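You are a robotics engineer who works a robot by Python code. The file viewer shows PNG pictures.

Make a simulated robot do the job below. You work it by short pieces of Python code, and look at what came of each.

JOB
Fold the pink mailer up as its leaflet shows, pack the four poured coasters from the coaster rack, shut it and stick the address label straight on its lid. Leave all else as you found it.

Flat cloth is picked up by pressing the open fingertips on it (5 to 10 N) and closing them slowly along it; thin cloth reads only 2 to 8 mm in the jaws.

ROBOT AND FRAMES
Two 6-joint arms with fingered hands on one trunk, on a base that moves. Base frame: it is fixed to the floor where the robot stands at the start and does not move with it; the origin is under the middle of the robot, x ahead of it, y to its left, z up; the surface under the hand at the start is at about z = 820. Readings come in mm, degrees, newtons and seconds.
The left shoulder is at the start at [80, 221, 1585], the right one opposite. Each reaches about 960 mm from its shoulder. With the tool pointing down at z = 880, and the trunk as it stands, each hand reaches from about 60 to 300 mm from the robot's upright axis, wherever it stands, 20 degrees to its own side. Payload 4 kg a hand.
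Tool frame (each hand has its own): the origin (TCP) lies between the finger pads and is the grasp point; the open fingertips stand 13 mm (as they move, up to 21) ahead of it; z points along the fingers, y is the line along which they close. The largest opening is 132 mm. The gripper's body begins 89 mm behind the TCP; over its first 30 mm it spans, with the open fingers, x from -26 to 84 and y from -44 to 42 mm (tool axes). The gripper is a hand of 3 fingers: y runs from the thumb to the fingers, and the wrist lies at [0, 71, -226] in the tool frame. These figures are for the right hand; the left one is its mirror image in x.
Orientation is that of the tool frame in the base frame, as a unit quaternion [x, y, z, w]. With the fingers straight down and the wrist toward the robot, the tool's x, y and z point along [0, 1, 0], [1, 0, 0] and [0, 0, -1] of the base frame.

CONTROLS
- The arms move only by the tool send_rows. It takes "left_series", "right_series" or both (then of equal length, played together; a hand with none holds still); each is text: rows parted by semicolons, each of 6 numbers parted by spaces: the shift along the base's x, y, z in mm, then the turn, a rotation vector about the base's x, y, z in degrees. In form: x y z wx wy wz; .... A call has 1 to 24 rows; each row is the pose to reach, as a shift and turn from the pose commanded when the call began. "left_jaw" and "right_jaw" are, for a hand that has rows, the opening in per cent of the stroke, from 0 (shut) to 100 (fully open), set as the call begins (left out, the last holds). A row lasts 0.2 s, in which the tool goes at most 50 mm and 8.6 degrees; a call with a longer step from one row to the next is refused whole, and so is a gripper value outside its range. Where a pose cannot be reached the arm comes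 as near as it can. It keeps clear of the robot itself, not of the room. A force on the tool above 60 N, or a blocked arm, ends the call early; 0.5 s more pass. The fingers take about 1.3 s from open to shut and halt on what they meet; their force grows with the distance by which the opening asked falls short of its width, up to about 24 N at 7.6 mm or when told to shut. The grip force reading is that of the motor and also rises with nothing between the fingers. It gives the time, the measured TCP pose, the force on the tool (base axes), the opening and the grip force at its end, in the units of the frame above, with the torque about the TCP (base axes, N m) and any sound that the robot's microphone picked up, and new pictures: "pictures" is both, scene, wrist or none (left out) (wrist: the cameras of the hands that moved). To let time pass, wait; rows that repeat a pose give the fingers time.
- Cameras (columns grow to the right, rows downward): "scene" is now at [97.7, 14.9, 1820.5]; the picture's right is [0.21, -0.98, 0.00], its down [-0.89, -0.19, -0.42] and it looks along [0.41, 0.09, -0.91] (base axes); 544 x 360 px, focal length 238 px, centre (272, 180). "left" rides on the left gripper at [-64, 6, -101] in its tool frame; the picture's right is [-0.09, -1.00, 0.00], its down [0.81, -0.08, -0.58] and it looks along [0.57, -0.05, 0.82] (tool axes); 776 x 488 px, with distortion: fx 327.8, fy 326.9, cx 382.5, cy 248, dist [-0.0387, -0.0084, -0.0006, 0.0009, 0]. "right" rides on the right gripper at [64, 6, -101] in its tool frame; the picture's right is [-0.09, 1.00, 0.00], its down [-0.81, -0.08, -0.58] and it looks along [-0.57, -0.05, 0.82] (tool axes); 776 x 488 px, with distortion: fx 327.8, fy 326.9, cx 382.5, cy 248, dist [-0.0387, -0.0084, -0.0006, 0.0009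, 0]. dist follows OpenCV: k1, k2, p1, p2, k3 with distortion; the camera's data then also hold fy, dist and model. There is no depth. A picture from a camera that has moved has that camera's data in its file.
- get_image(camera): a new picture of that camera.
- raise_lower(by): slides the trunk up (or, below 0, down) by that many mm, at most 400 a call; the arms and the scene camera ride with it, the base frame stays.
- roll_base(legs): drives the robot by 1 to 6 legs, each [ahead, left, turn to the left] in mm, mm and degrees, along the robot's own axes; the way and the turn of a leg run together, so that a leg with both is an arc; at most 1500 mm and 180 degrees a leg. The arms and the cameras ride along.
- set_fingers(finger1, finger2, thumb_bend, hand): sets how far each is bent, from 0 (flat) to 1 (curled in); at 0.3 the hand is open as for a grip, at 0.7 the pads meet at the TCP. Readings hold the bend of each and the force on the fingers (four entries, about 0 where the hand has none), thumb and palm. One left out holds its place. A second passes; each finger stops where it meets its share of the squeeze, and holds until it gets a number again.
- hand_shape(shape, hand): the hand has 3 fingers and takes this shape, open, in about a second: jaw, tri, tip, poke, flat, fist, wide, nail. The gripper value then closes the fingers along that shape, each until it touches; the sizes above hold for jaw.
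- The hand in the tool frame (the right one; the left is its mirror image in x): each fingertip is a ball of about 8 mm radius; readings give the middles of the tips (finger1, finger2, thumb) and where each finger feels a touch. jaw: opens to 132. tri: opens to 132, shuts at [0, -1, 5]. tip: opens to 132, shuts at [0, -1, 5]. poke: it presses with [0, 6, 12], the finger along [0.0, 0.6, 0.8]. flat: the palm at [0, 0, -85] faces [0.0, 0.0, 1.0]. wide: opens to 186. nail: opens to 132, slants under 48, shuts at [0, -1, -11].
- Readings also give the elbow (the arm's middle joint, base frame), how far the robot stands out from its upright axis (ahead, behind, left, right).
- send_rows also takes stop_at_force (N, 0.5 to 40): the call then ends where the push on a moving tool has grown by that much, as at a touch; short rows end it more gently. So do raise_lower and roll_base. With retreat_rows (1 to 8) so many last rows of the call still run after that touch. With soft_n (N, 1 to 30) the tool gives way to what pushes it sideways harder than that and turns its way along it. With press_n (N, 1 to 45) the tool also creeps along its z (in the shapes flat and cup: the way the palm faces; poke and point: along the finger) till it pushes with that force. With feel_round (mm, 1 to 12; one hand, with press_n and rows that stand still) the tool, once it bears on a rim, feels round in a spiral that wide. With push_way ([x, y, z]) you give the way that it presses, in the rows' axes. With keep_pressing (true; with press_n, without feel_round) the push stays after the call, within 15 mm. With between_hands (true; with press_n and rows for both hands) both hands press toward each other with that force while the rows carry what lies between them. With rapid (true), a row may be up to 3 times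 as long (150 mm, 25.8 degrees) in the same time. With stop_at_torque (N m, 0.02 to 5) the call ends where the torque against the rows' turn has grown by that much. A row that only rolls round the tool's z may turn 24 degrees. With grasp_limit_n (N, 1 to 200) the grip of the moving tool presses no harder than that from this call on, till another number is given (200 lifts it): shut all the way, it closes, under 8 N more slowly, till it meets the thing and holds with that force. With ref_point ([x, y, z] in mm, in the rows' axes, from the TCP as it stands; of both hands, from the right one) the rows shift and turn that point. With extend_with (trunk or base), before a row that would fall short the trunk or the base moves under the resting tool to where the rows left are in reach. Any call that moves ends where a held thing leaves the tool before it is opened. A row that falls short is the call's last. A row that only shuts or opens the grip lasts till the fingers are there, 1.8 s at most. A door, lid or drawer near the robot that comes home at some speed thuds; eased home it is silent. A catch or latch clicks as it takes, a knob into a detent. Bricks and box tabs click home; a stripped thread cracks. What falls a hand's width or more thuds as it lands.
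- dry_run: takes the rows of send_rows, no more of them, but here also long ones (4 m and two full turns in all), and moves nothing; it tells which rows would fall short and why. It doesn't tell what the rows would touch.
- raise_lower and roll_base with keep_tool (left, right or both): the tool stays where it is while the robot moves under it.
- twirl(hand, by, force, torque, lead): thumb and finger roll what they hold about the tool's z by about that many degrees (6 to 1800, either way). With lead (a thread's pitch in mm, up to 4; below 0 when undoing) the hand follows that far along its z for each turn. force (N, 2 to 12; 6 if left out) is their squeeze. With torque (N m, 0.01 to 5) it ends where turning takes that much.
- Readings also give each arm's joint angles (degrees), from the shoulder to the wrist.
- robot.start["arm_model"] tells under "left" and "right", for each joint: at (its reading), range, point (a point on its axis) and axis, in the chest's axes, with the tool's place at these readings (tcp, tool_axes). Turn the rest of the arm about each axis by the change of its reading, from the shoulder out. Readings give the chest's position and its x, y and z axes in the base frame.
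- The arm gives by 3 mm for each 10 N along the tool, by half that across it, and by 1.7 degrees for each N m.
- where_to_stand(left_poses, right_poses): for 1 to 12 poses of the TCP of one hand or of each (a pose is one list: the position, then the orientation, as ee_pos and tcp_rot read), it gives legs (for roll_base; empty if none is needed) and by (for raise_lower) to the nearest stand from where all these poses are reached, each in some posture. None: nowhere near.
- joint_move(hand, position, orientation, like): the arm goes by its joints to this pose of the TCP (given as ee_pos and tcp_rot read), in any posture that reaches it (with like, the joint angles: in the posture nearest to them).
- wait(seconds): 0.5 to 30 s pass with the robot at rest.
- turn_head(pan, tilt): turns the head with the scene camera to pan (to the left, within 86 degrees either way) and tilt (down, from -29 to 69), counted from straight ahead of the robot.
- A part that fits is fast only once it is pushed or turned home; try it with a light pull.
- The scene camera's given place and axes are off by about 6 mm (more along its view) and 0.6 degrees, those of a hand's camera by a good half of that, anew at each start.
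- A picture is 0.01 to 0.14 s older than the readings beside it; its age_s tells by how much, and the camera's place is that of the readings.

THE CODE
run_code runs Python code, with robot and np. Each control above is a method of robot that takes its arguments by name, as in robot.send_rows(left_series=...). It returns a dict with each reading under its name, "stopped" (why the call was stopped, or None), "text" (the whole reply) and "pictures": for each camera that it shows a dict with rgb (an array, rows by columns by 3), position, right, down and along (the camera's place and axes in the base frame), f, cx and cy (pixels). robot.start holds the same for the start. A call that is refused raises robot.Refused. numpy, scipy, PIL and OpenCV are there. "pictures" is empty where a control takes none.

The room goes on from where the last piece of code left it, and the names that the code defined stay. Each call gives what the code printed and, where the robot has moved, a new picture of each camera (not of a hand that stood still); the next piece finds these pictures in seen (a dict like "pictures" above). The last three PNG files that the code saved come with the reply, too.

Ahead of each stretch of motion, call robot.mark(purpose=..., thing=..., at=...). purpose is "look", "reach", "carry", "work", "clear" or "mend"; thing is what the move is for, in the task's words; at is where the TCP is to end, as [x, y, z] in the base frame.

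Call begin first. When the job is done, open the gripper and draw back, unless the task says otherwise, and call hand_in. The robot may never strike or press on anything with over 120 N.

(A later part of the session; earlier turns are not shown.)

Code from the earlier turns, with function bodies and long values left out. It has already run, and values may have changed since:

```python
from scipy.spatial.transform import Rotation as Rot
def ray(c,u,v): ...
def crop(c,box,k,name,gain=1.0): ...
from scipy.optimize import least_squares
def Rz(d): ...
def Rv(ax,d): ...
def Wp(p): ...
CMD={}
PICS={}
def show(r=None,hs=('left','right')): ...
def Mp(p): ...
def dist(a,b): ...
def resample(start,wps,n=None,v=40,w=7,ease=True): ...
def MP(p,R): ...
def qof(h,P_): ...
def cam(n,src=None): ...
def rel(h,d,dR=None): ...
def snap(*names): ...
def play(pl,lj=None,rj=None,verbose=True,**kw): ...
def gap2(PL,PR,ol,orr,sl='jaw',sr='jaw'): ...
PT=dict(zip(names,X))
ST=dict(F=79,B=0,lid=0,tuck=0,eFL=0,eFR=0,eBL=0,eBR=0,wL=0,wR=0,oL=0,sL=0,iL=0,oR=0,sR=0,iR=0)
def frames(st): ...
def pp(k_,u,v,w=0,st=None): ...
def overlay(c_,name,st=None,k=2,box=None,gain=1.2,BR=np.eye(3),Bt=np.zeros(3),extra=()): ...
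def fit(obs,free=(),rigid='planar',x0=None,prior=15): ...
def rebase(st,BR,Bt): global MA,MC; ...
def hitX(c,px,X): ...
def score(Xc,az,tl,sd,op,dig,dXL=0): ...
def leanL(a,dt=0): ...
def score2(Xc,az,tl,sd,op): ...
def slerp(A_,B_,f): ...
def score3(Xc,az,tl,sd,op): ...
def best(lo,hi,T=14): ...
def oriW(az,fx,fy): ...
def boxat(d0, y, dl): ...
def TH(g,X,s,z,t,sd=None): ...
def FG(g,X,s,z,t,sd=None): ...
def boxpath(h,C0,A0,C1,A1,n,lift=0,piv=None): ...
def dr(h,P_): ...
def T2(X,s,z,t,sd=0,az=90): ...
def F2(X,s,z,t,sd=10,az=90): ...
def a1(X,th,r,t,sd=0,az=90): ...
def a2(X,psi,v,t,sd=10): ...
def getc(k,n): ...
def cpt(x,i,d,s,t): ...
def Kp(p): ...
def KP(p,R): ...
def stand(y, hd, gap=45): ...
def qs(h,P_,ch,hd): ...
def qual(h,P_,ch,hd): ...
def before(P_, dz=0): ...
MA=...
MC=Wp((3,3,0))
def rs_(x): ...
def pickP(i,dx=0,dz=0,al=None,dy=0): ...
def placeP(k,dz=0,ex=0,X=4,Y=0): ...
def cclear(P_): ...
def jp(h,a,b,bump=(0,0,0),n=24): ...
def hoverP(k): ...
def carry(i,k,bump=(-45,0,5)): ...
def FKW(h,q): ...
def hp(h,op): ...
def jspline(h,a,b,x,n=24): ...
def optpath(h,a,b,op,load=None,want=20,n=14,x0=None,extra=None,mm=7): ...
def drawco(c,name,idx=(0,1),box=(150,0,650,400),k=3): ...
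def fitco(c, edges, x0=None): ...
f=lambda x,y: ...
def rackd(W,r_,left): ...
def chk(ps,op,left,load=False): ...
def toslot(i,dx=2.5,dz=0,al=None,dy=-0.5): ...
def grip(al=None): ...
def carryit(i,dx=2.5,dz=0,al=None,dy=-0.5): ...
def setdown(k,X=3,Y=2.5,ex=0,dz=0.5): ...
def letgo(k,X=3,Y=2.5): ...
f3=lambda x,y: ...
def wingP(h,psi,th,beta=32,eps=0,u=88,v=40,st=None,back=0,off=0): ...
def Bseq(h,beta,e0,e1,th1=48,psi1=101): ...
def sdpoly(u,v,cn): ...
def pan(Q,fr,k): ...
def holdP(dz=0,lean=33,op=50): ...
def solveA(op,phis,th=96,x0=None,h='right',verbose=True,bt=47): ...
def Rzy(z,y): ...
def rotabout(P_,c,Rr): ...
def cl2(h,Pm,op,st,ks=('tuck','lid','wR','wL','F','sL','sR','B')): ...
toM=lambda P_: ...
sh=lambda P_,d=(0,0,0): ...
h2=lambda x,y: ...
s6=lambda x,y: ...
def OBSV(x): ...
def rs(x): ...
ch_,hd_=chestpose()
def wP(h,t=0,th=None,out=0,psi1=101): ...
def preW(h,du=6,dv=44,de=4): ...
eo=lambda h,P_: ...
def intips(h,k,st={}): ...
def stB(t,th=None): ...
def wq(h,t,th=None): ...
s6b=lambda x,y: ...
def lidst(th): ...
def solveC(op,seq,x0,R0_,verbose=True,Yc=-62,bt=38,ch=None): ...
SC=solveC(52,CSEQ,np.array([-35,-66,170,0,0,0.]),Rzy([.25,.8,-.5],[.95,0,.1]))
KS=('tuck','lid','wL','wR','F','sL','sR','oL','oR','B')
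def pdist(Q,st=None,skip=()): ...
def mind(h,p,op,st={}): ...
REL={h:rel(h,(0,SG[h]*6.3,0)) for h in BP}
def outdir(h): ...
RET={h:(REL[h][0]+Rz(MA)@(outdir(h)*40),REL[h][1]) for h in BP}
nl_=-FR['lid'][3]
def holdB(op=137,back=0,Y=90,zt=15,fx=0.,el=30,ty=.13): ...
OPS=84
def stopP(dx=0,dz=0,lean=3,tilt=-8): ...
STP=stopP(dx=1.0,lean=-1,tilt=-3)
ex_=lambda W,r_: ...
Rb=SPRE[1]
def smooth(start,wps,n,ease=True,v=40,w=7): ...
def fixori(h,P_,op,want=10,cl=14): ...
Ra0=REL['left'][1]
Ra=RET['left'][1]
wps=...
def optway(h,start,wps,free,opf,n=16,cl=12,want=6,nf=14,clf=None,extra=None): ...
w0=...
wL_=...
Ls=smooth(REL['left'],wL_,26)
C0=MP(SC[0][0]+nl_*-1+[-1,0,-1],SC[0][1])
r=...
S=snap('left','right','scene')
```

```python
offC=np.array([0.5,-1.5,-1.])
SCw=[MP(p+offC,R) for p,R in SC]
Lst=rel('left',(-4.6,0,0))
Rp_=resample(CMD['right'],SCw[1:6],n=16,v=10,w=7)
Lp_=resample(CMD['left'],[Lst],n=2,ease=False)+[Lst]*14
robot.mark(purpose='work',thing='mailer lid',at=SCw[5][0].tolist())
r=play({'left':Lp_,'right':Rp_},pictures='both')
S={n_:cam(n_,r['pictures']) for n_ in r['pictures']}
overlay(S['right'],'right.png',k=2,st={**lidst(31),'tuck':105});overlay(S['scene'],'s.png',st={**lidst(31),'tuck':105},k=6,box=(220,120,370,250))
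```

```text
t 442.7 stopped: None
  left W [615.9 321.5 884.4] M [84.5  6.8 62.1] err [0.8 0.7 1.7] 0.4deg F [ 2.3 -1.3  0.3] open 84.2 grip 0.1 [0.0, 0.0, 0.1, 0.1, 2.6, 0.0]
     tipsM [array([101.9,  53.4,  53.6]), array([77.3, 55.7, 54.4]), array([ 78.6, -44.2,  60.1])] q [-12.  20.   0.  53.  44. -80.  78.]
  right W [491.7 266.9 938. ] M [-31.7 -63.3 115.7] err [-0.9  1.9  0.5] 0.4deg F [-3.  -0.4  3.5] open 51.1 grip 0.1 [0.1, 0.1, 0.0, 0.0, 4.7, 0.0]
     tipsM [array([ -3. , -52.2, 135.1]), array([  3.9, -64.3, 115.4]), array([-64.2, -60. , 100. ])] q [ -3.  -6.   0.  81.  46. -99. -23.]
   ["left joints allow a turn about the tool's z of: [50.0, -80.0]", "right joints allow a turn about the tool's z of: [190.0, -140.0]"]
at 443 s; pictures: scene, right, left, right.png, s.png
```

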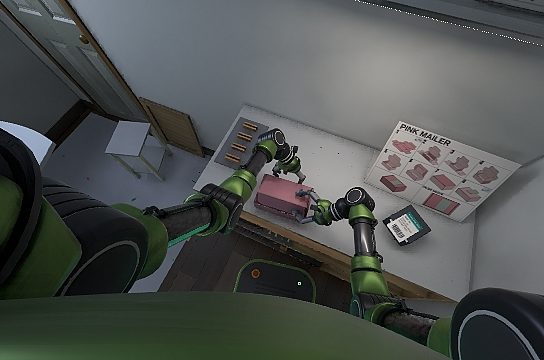

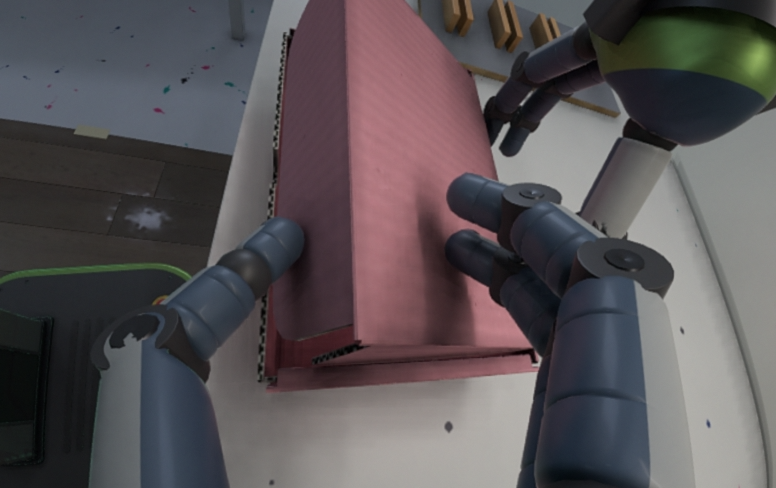

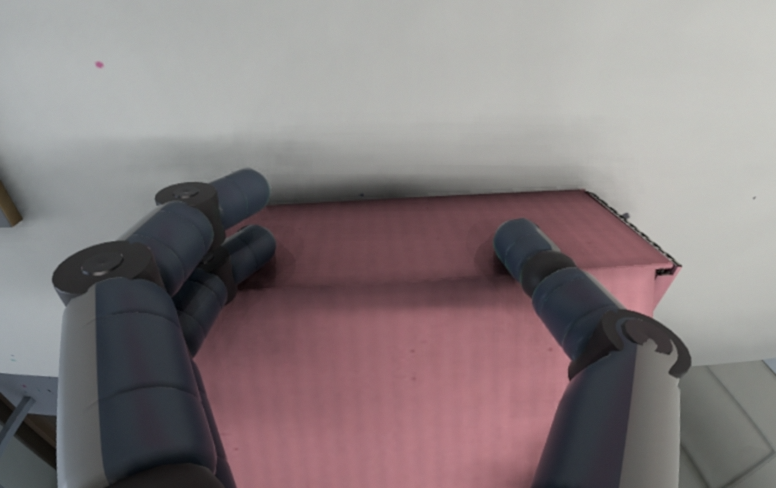

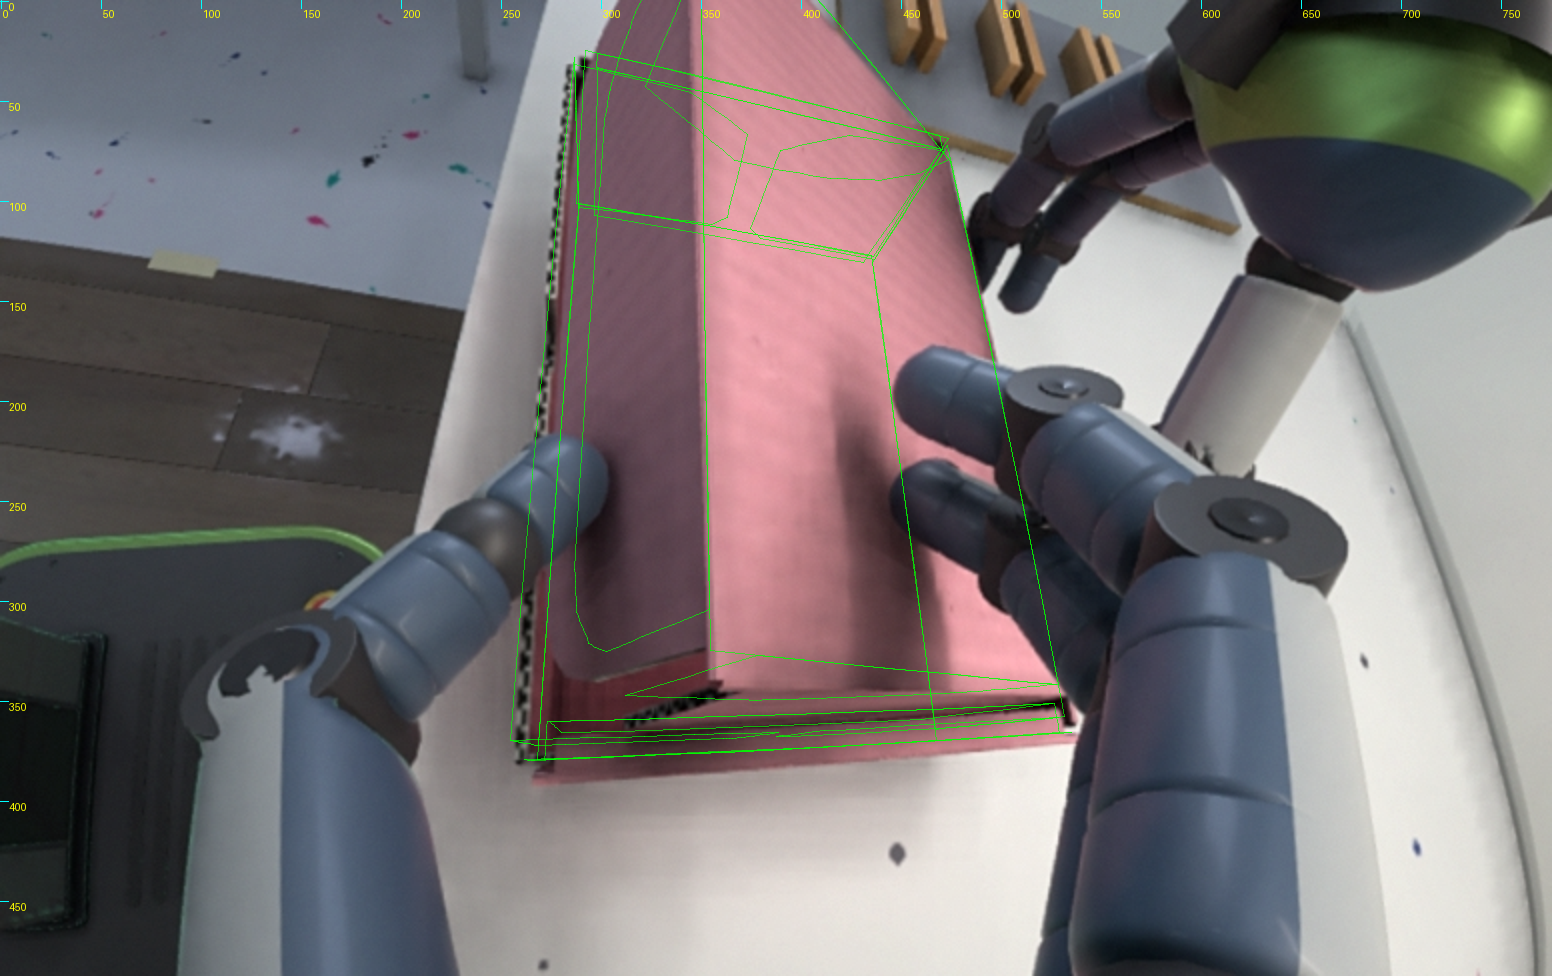

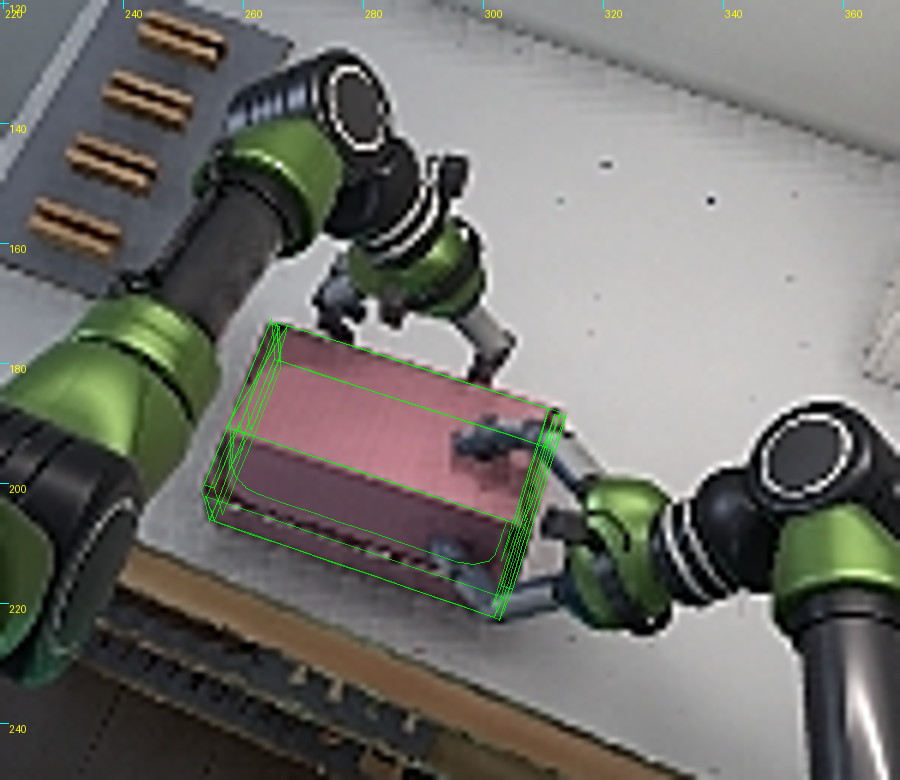

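```python
cr,cl=S['right'],S['left']
crop(cr,(230,260,400,410),7,'a.png',1.6);crop(cr,(240,0,380,220),5,'b.png',1.6)
ST.update(lidst(30));ST['tuck']=100
obs=[(cr,'F',(-105,67.5),h2(521,762)),(cr,'F',(105,67.5),h2(572,66)),(cr,'oR',(-68.5,68),h2(536,775)),(cr,'lid',(-96.5,129.5),h2(716,686)),(cr,'B',(-105,67),h2(1068,712)),(cr,'tuck',(-91,40,-1.3),h2(590,679)),(cr,'tuck',(-91,0,-1.3),h2(706,648)),(cr,'wR',(100,58.5),h2(628,722)),(cr,'B',(105,67),h2(943,143)),
 (cl,'oR',(68.5,0),np.array([585,190.])),(cl,'oR',(68.5,68),np.array([679,266.]))]
f_=fit(obs,free=('F','lid','wR','tuck'))
st=f_[0];print(pp('tuck',0,62,-1.3,st),pp('F',0,67.5,1.3,st))
for px in [(541,590),(553,350),(566,150)]:
    d=ray(cr,*h2(*px));o,a,dd,n=frames(st)['tuck'];c0=f_[1].T@(Mp(cr['position'])-f_[2]);d=f_[1].T@Rz(-MA)@d
    print([ (c0+d*(z-c0[2])/d[2]).round(1) for z in (70,74)])
```

```text
fit [-0.1 -3.3  1.2] {'F': 87.2, 'lid': 59.8, 'wR': 88.7, 'tuck': 100.9} res [0.6 1.3 2.8 0.6 3.7 0.6 2.  1.6 1.9 1.1 0.3]
[-66.2   0.   75.5] [-69.5   0.   68.5]
[array([-68.8, -68.8,  70. ]), array([-68.7, -69.7,  74. ])]
[array([-69.2,  -5.7,  70. ]), array([-69.1,  -8.4,  74. ])]
[array([-69.4,  65.2,  70. ]), array([-69.2,  60.7,  74. ])]
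at 443 s; pictures: a.png, b.png
```

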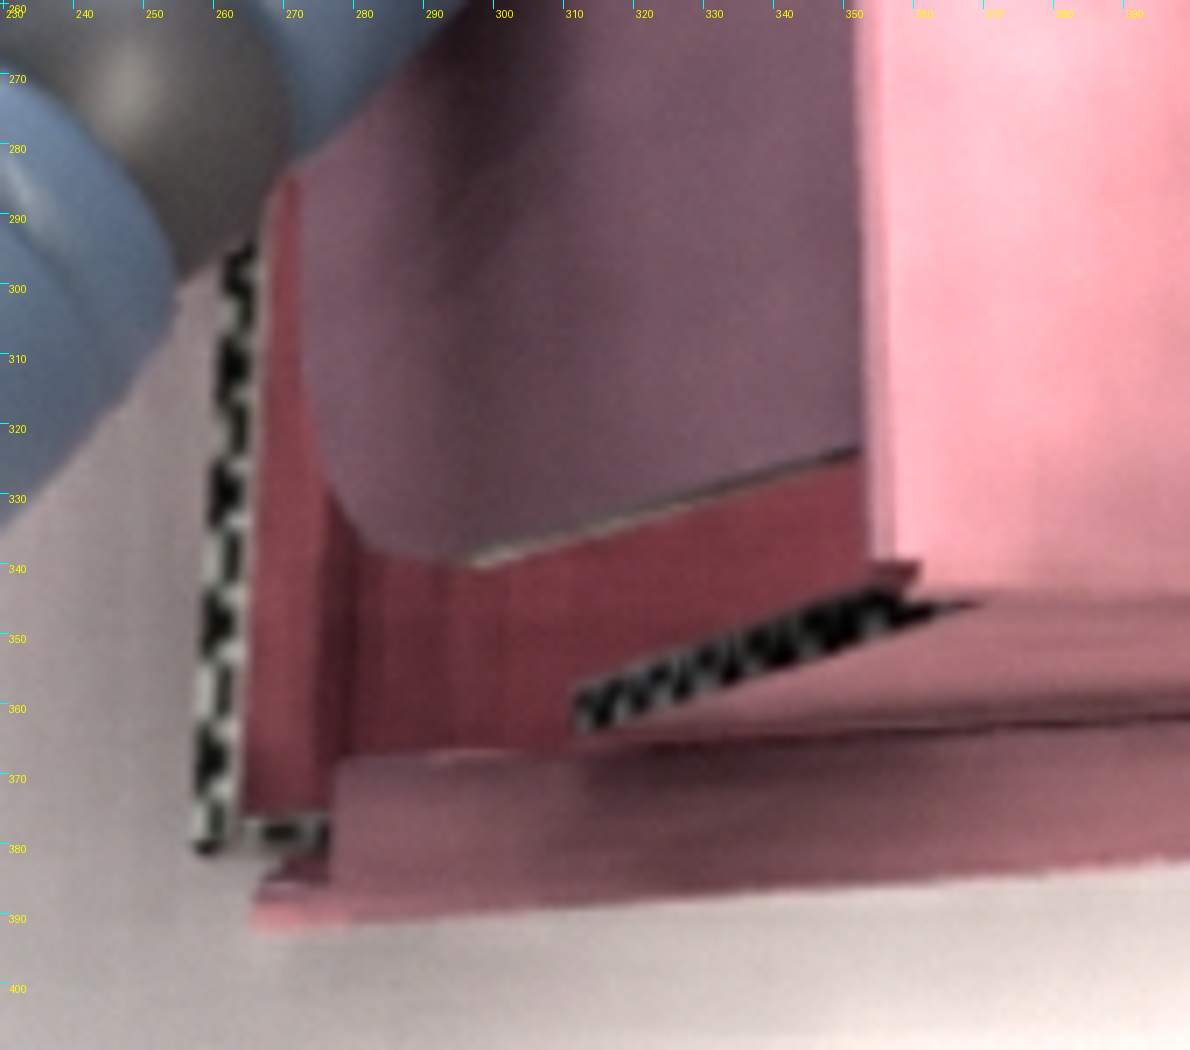

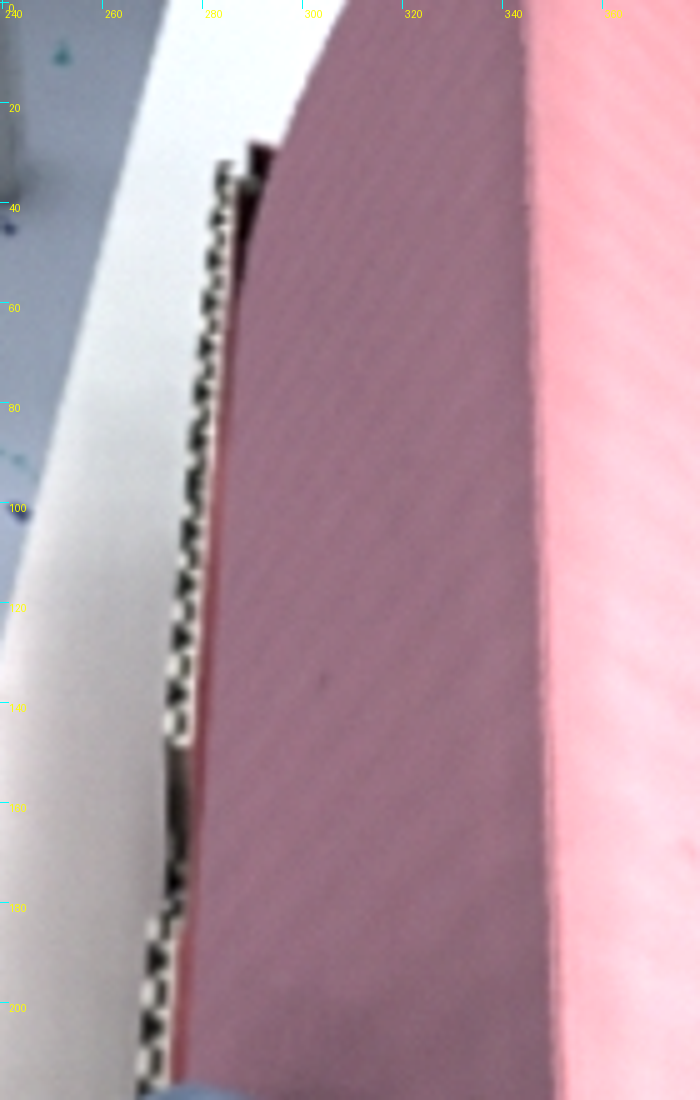

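```python
dX=np.array([2.4,0,0]);tgt=[MP(SC[5][0]+offC+dX,SC[5][1]),MP(SC[6][0]+offC+dX,SC[6][1]),MP(SC[7][0]+offC+dX+[0,0,.5],SC[7][1])]
Rp_=[MP(SC[5][0]+offC+dX*.9+[-.3,0,-1],SC[5][1])]+resample(tgt[0],tgt[1:],n=5,ease=False)
r=play({'right':Rp_},stop_at_force=7,pictures='both');show(r,('left',))
S={n_:cam(n_,r['pictures']) for n_ in r['pictures']}
crop(S['right'],(180,0,600,440),3,'a.png',1.4)
```

```text
t 444.5 stopped: None
  right W [491.4 269.6 923.1] M [-32.3 -60.7 100.8] err [1.3 3.5 0.1] 0.2deg F [-3.8  1.3  2. ] open 51.3 grip 0.0 [0.0, 0.3, 0.0, 0.0, 3.6, 0.1]
     tipsM [array([ -6.5, -47.8, 122.9]), array([  3.1, -59.9, 104.5]), array([-62.7, -59.5,  82. ])] q [ -5.  -7.   0.  81.  42. -94. -28.]
   ["right joints allow a turn about the tool's z of: [200.0, -130.0]"]
t 444.5 stopped: None
  left W [616.2 321.8 884.4] M [84.7  7.1 62.1] err [1.1 1.  1.7] 0.3deg F [ 3.7 -0.   0.9] open 85.0 grip 0.0 [0.0, 0.0, 0.0, 0.0, 3.2, 0.1]
     tipsM [array([102.1,  53.7,  53.5]), array([77.5, 56.1, 54.4]), array([ 78.8, -43.8,  60.1])] q [-12.  20.   0.  53.  44. -80.  78.]
   ["right joints allow a turn about the tool's z of: [200.0, -130.0]"]
at 444 s; pictures: scene, right, a.png
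```

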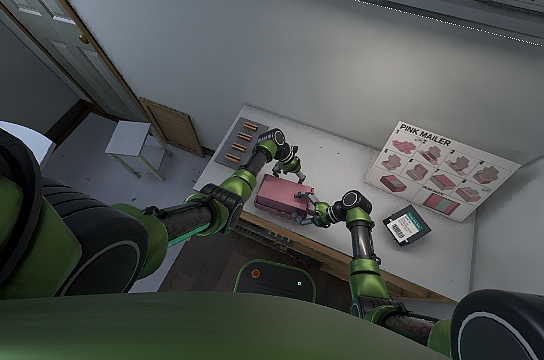

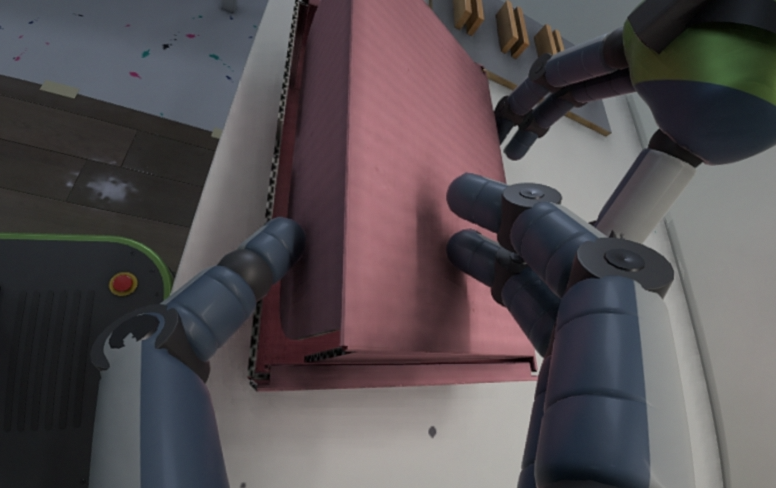

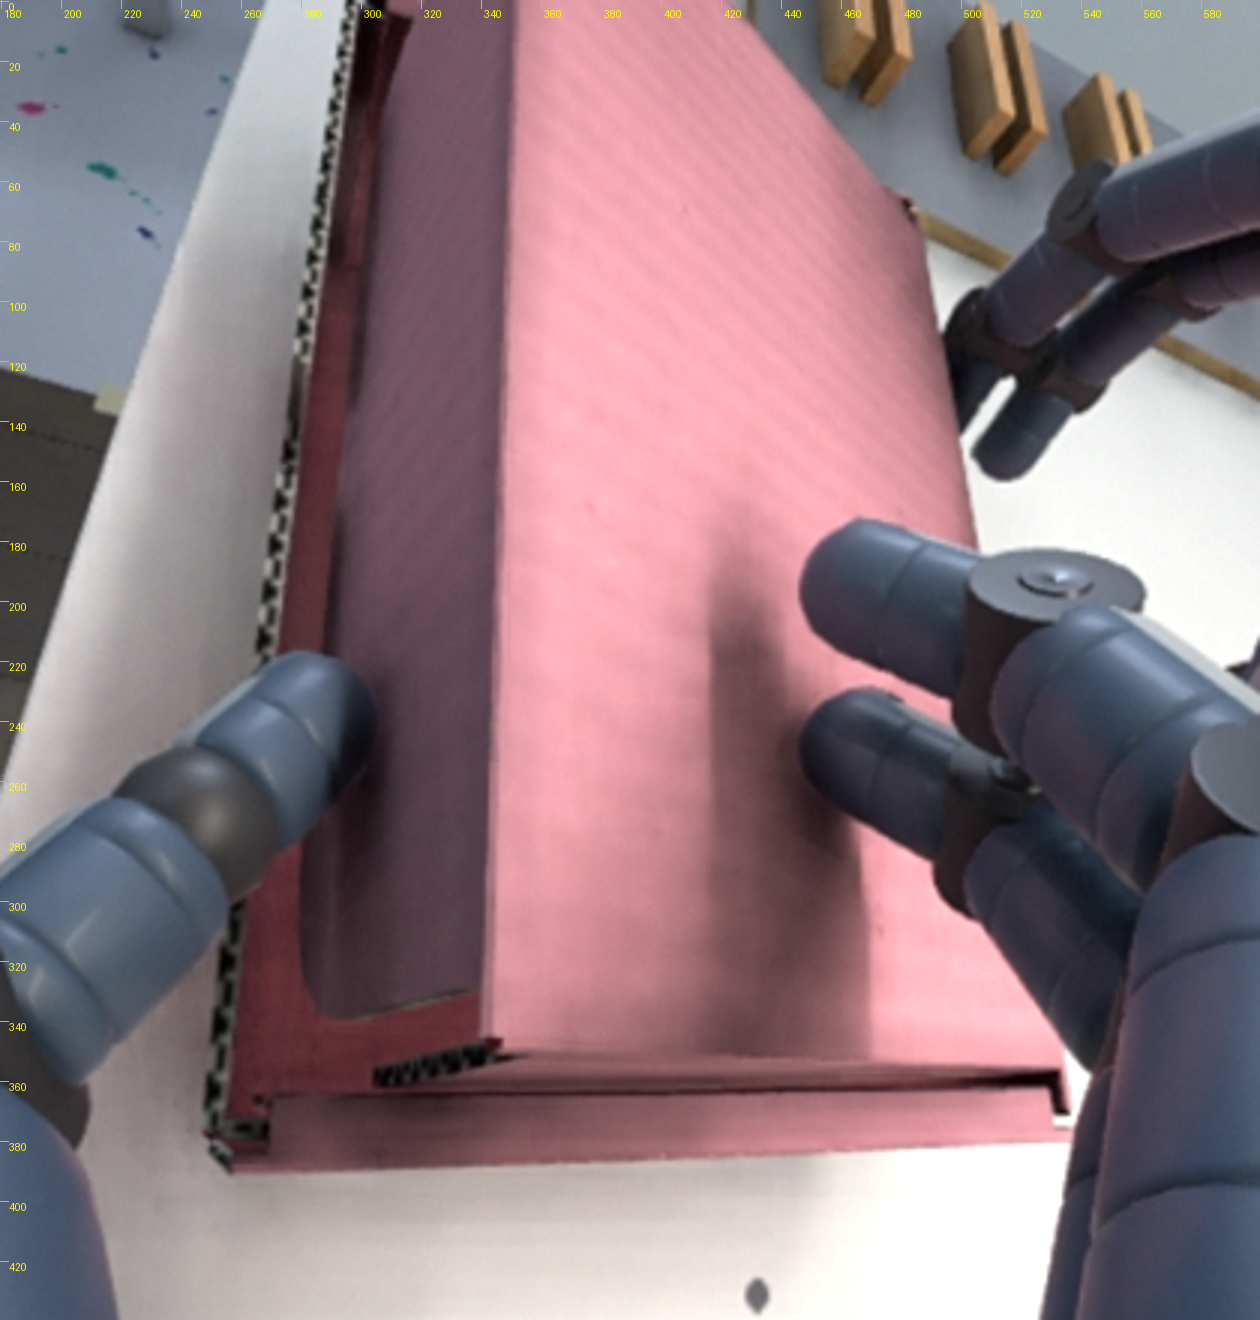

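```python
rebase(*f_);ST['wR']=ST['wL']=89
p,R=toM(CMD['right']);X,r_,tg=hp('right',52);f2=p+R@X[14];Hh=np.array([67.5,f2[1],68.5])
def closeP(s,extra=0):
    dth=22*s;rot=27*min(1,(s*1.0+.0)/.6)**.8
    c=Hh+Rv([0,1,0],-dth)@(f2-Hh);Rr=Rv([0,1,0],rot)@R
    return (c-Rr@X[14]-[0,0,extra],Rr)
ss=[.08,.2,.33,.46,.6,.73,.85]
for s in ss+[1]:
    th=22*(1-s);P_=closeP(s);print(s,P_[0]+P_[1]@X[14],cl2('right',P_,52,{**lidst(th),'tuck':87+th*.65},ks=KS),int(qual('right',MP(*P_),ch_,hd_)),gap2(CMD['left'],MP(*P_),OPS,52)[0])
path=[MP(*closeP(s)) for s in ss]
print(np.array([dist(a,b) for a,b in zip([CMD['right']]+path,path)]).max(0))
```

```text
[530.7 322.4 822.3] -6.149006869550689
0.08 [  0.6 -61.7 103.3] {'tuck': (-0.9, 't_dist'), 'lid': (0.2, 'f_dist'), 'wR': (20.8, 'f_dist'), 'F': (9.3, 't_dist')} 16 55
0.2 [ -0.9 -61.7 100.1] {'tuck': (2.0, 't_dist'), 'lid': (0.2, 'f_dist'), 'wR': (20.7, 'f_dist'), 'F': (12.8, 't_dist')} 12 55
0.33 [ -2.4 -61.7  96.7] {'tuck': (4.0, 't_dist'), 'lid': (0.2, 'f_dist'), 'wR': (20.2, 'f_dist'), 'F': (16.1, 't_dist')} 8 55
0.46 [ -3.7 -61.7  93.2] {'tuck': (5.1, 't_dist'), 'lid': (0.2, 'f_dist'), 'wR': (19.5, 'f_dist'), 'F': (18.9, 't_dist')} 6 54
0.6 [ -4.9 -61.7  89.3] {'tuck': (8.0, 't_dist'), 'lid': (0.2, 'f_dist'), 'wR': (18.5, 'f_dist'), 'F': (21.4, 't_dist')} 3 52
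0.73 [ -5.9 -61.7  85.7] {'tuck': (9.9, 't_dist'), 'lid': (0.2, 'f_dist'), 'wR': (18.1, 'f_dist'), 'F': (17.9, 't_dist')} 3 52
0.85 [ -6.6 -61.7  82.3] {'tuck': (11.9, 't_dist'), 'lid': (0.2, 'f_dist'), 'wR': (17.7, 'f_dist'), 'F': (14.7, 't_dist'), 'sR': (22.9, 'f_mid')} 4 53
1 [ -7.3 -61.7  78. ] {'tuck': (14.7, 't_dist'), 'lid': (0.2, 'f_dist'), 'wR': (17.2, 'f_dist'), 'F': (10.7, 't_dist'), 'sR': (19.2, 'f_mid'), 'oR': (23.1, 'f_mid')} 5 53
[3.8 5.8]
at 444 s; pictures: none, as the robot has not moved
```

```python
def closeP(s,extra=0):
    dth=22*s;f=min(1,s/.6)**.8
    c=Hh+Rv([0,1,0],-dth)@(f2-Hh);Rr=Rz(-7*min(1,s/.7))@Rv([0,1,0],24*f)@R
    return (c-Rr@X[14]-[0,0,extra],Rr)
ok=True
for s in ss+[1,1.1]:
    th=22*(1-s);P_=closeP(s);d=cl2('right',P_,52,{**lidst(th),'tuck':87+th*.65},ks=('tuck','F'));q=int(qual('right',MP(*P_),ch_,hd_));print(s,d,q);ok&=q>=5 and d['F'][0]>3 and d['tuck'][0]>-2.5
if ok:
    robot.mark(purpose='work',thing='mailer lid',at=MP(*closeP(1))[0].tolist())
    r=play({'right':[MP(*closeP(s)) for s in ss]},stop_at_force=14)
    if not r['stopped']: r=play({'right':[MP(*closeP(s)) for s in (.93,1,1.07,1.14,1.2)]},stop_at_force=10,pictures='both')
    show(r,('left',))
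```

```text
0.08 {'tuck': (-1.2, 't_dist'), 'F': (8.6, 't_dist')} 17
0.2 {'tuck': (1.4, 't_dist'), 'F': (11.3, 't_dist')} 14
0.33 {'tuck': (3.2, 't_dist'), 'F': (13.8, 't_dist')} 12
0.46 {'tuck': (4.3, 't_dist'), 'F': (15.9, 't_dist')} 10
0.6 {'tuck': (5.8, 't_dist'), 'F': (17.7, 't_dist')} 9
0.73 {'tuck': (7.2, 't_dist'), 'F': (14.2, 't_dist')} 10
0.85 {'tuck': (9.0, 't_dist'), 'F': (11.0, 't_dist')} 10
1 {'tuck': (11.5, 't_dist'), 'F': (7.0, 't_dist')} 11
1.1 {'tuck': (13.4, 't_dist'), 'F': (4.5, 't_dist')} 11
t 446.4 stopped: None
  right W [487.  272.1 916.6] M [-38.1 -54.7  94.3] err [3.1 1.  1.5] 0.6deg F [1.8 0.3 4. ] open 52.3 grip 0.1 [0.0, 4.3, 0.0, 0.0, 0.1, 0.0]
     tipsM [array([ -4.1, -46.4, 104.2]), array([ -3.6, -60.7,  83.6]), array([-72.9, -48.5,  89. ])] q [  -3.   -1.    0.   70.   51. -104.  -12.]
   ["right joints allow a turn about the tool's z of: [170.0, -160.0]"]
t 448.0 stopped: None
  right W [483.1 273.1 905.9] M [-42.  -54.1  83.6] err [0.3 1.9 0.9] 0.6deg F [-1.1 -0.5  7.2] open 51.5 grip 0.0 [0.0, 7.3, 0.1, 0.1, 0.1, 0.0]
     tipsM [array([ -8.1, -45.8,  93.5]), array([-10.5, -59.5,  73.4]), array([-76.9, -48. ,  78.3])] q [  -3.    0.    0.   68.   51. -103.  -14.]
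   ["right joints allow a turn about the tool's z of: [180.0, -150.0]"]
t 448.0 stopped: None
  left W [614.9 322.9 882.7] M [83.7  9.5 60.4] err [-0.2  2.1  0. ] 0.3deg F [-0.4 -0.  -0.5] open 82.9 grip 0.1 [0.0, 0.0, 0.1, 0.1, 0.0, 0.0]
     tipsM [array([102.2,  55.7,  51.8]), array([77.7, 58.7, 52.6]), array([ 76.2, -42.1,  59.9])] q [-12.  20.   0.  53.  44. -80.  77.]
   ["right joints allow a turn about the tool's z of: [180.0, -150.0]"]
at 448 s; pictures: scene, right
```

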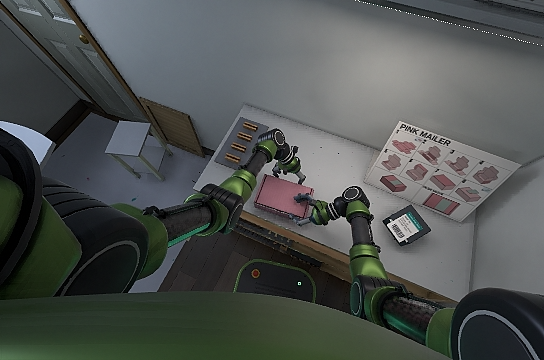

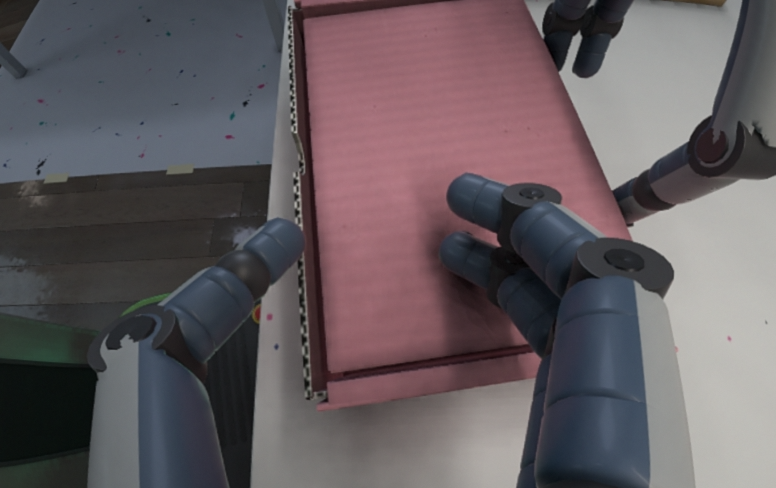

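```python
Pn=rel('right',(0,-22,48))
robot.mark(purpose='clear',thing='mailer lid',at=Pn[0].tolist())
r=play({'right':[rel('right',(0,0,4)),rel('right',(0,-1,12)),rel('right',(0,-6,25)),rel('right',(0,-15,39)),Pn]},pictures='both')
S=snap('left','right','scene')
ST.update(lidst(0));ST['tuck']=87
for n_ in ('left','right'): overlay(S[n_],n_+'.png',k=2)
overlay(S['scene'],'s.png',k=6,box=(220,120,450,270))
```

```text
t 449.6 stopped: None
  right W [481.7 253.8 954.6] M [-41.4 -73.4 132.3] err [1.3 4.5 1.6] 0.2deg F [-0.4  0.3 -0.4] open 51.9 grip 0.0 [0.0, 0.0, 0.1, 0.0, 0.1, 0.0]
     tipsM [array([ -7.3, -65.2, 141.9]), array([ -6.7, -79. , 121.7]), array([-76.2, -67.2, 127.3])] q [   0.   -4.    0.   81.   52. -111.   -8.]
   ["right joints allow a turn about the tool's z of: [170.0, -160.0]"]
at 450 s; pictures: scene, right, left.png, right.png, s.png
```

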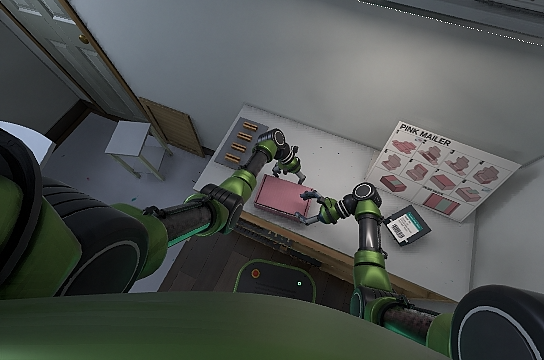

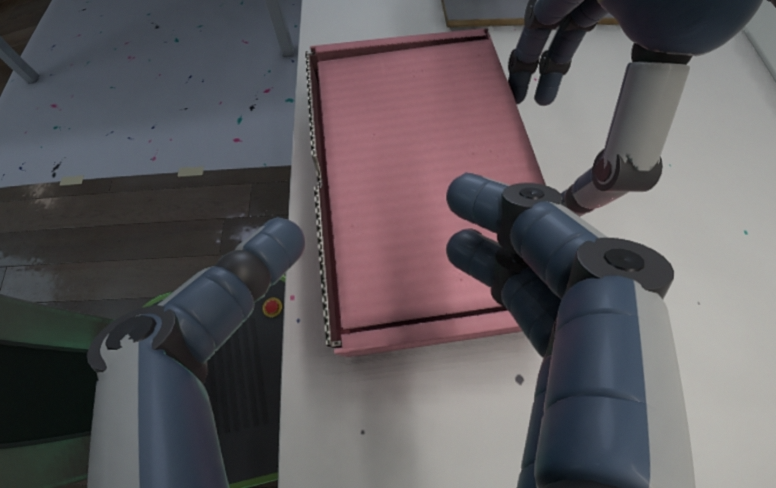

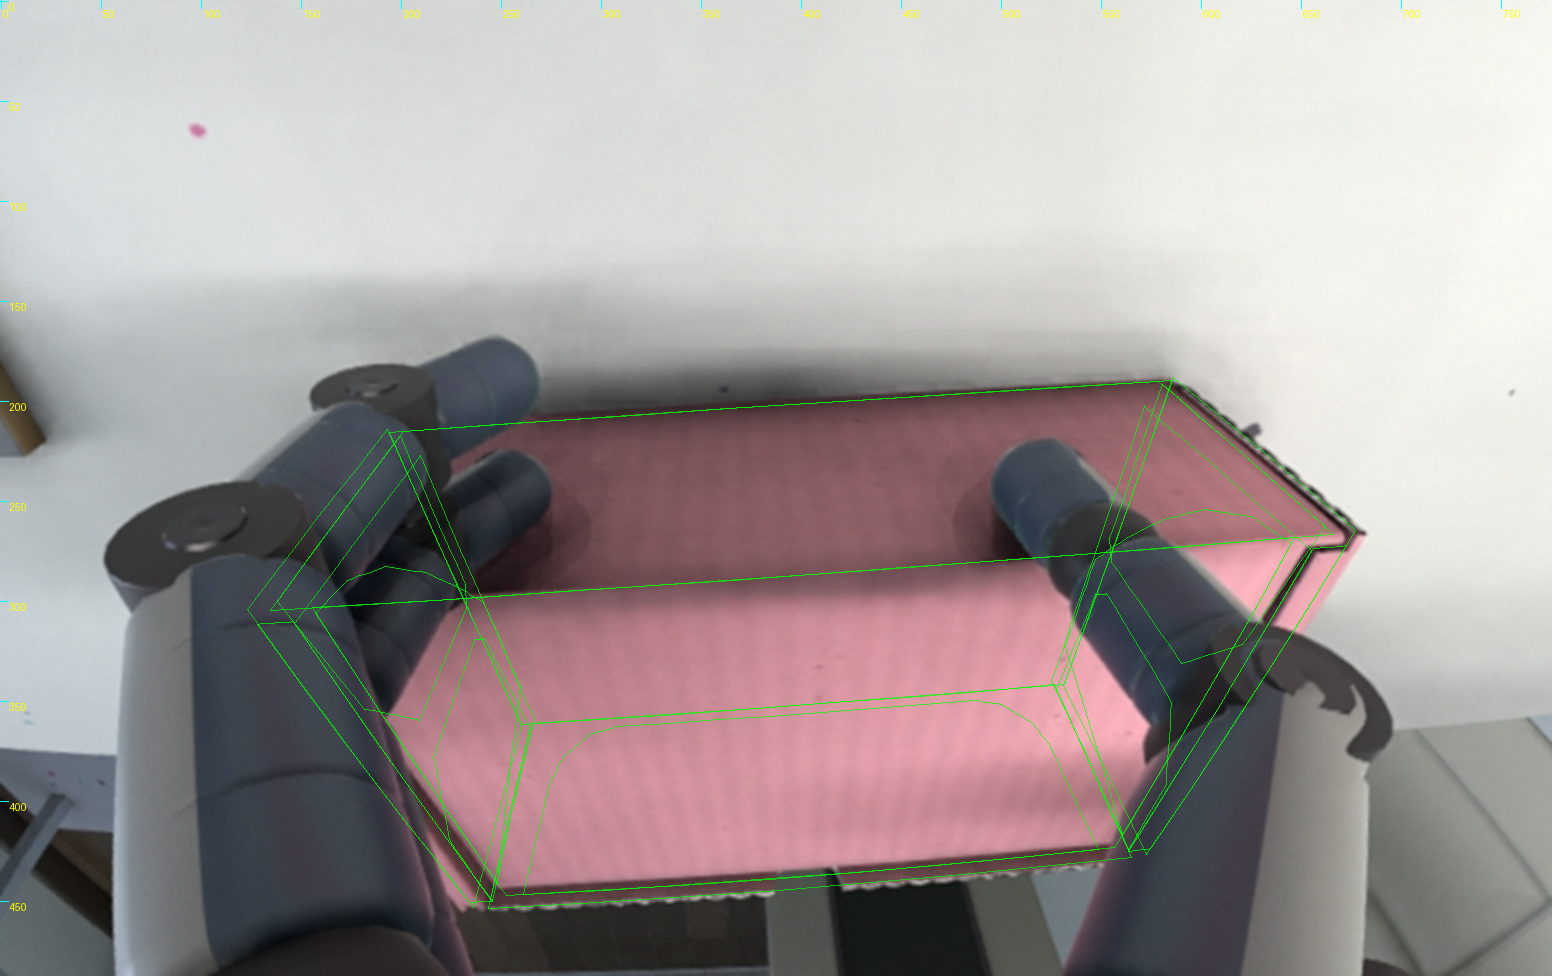

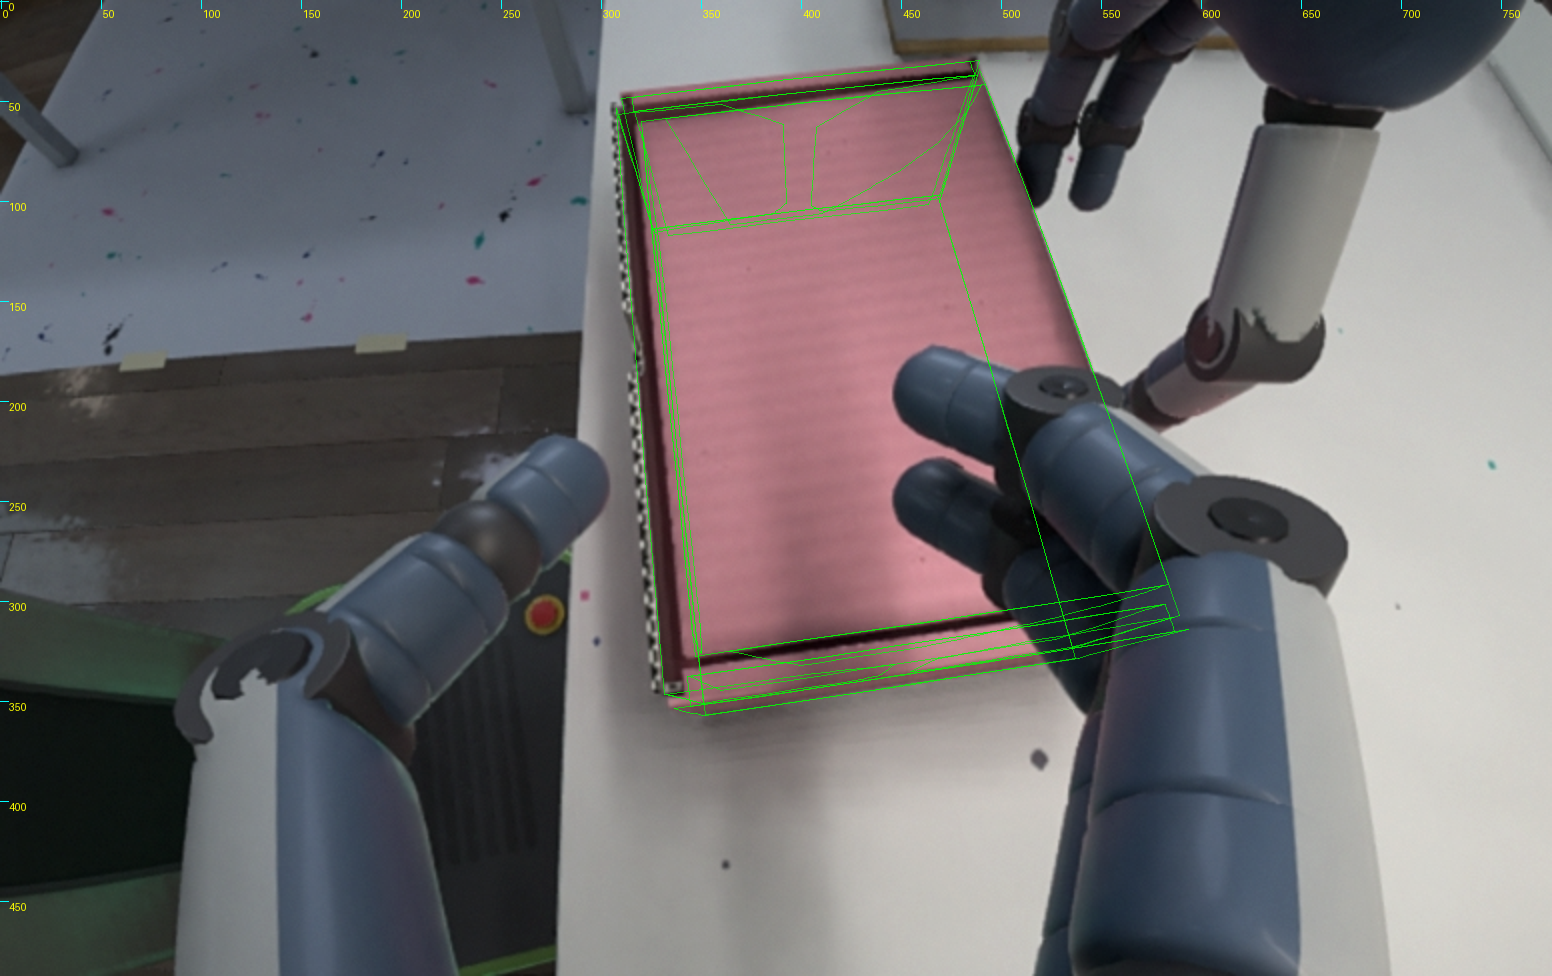

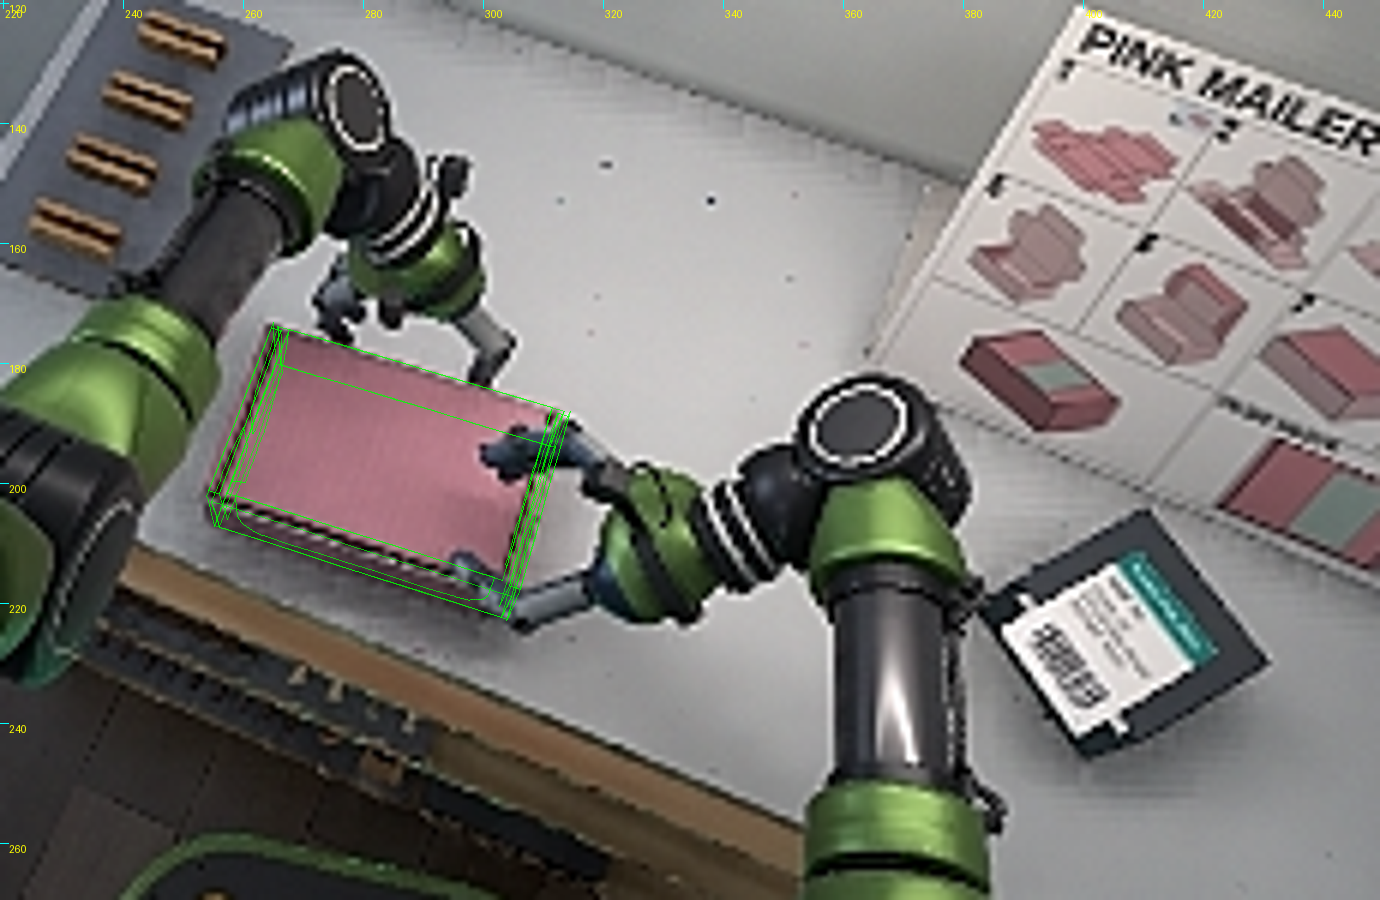

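```python
cs=S['scene'];crop(cs,(370,195,445,260),14,'a.png',1.0);crop(cs,(400,170,490,240),12,'b.png',1.1)
print(list(PICS.keys()),{k:PT[k] for k in('l1','l2','l3','l4')})
Le=(np.array(PT['l1'])+PT['l2'])/2;Ld=(np.array(PT['l3'])+PT['l4'])/2-Le;Ld[2]=0;LH=np.degrees(np.arctan2(Ld[1],Ld[0]));print(Le,LH,np.linalg.norm(Ld))
def labpose(end,head,tilt,delta,eps=0,g=15):
    # label frame: x along label from the gripped end, z up; tilt>0: far end down
    Rl=Rz(head)@Rv([0,1,0],tilt);Rt=Rz(delta)@Rv([0,1,0],eps)@np.array([[0,0,1.],[1,0,0],[0,1,0]])
    R=Rl@Rt;return (np.array(end)+Rl@[g,0,0]-R@[0,0,4.5],R)
for dxy in ([0,0],[-60,0],[0,100],[-60,100],[-80,160]):
  for dz in (0,-80):
    c_=ch_+[*dxy,dz]
    print(dxy,dz,[(de,int(qual('right',labpose(Le,LH,0,de,5),c_,hd_)),int(qual('right',labpose(Wp([-52,-20,95]),MA,14,de,5),c_,hd_))) for de in (0,10,20,30,40)])
```

```text
['a', 'b', '0', 'c', 'd', 'e', 'f', 'g', 'h', 'jam', 'pinch', 'swung', 'locked', 'rack0', 'rack1', 'rack2', 'after1', 'after2', 'A108'] {'l1': array([491.4, -82.8, 897. ]), 'l2': array([ 432.2, -131.6,  897.6]), 'l3': array([ 564.7, -172.1,  898. ]), 'l4': array([ 505.3, -220.2,  898.3])}
[ 461.8 -107.2  897.3] -50.55227473276212 115.19057446948615
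[0, 0] 0 [(0, 16, 41), (10, 2, 47), (20, -18, 49), (30, -33, 46), (40, -36, 46)]
[0, 0] -80 [(0, 16, 39), (10, -2, 46), (20, -29, 43), (30, -49, 42), (40, -54, 41)]
[-60, 0] 0 [(0, 18, 26), (10, 10, 37), (20, 0, 43), (30, -10, 43), (40, -15, 38)]
[-60, 0] -80 [(0, 17, 36), (10, 7, 47), (20, -7, 48), (30, -22, 47), (40, -29, 44)]
[0, 100] 0 [(0, -9, 46), (10, -18, 42), (20, -22, 39), (30, -18, 39), (40, -6, 28)]
[0, 100] -80 [(0, -20, 41), (10, -33, 37), (20, -40, 34), (30, -37, 34), (40, -27, 30)]
[-60, 100] 0 [(0, 6, 48), (10, 0, 48), (20, -3, 44), (30, -1, 34), (40, 6, 23)]
[-60, 100] -80 [(0, -2, 45), (10, -12, 43), (20, -18, 42), (30, -19, 37), (40, -12, 25)]
[-80, 160] 0 [(0, 16, 42), (10, 13, 37), (20, 15, 27), (30, 19, 17), (40, 19, 12)]
[-80, 160] -80 [(0, 2, 43), (10, -2, 41), (20, -2, 29), (30, 2, 17), (40, 12, 9)]
at 450 s; pictures: a.png, b.png
```

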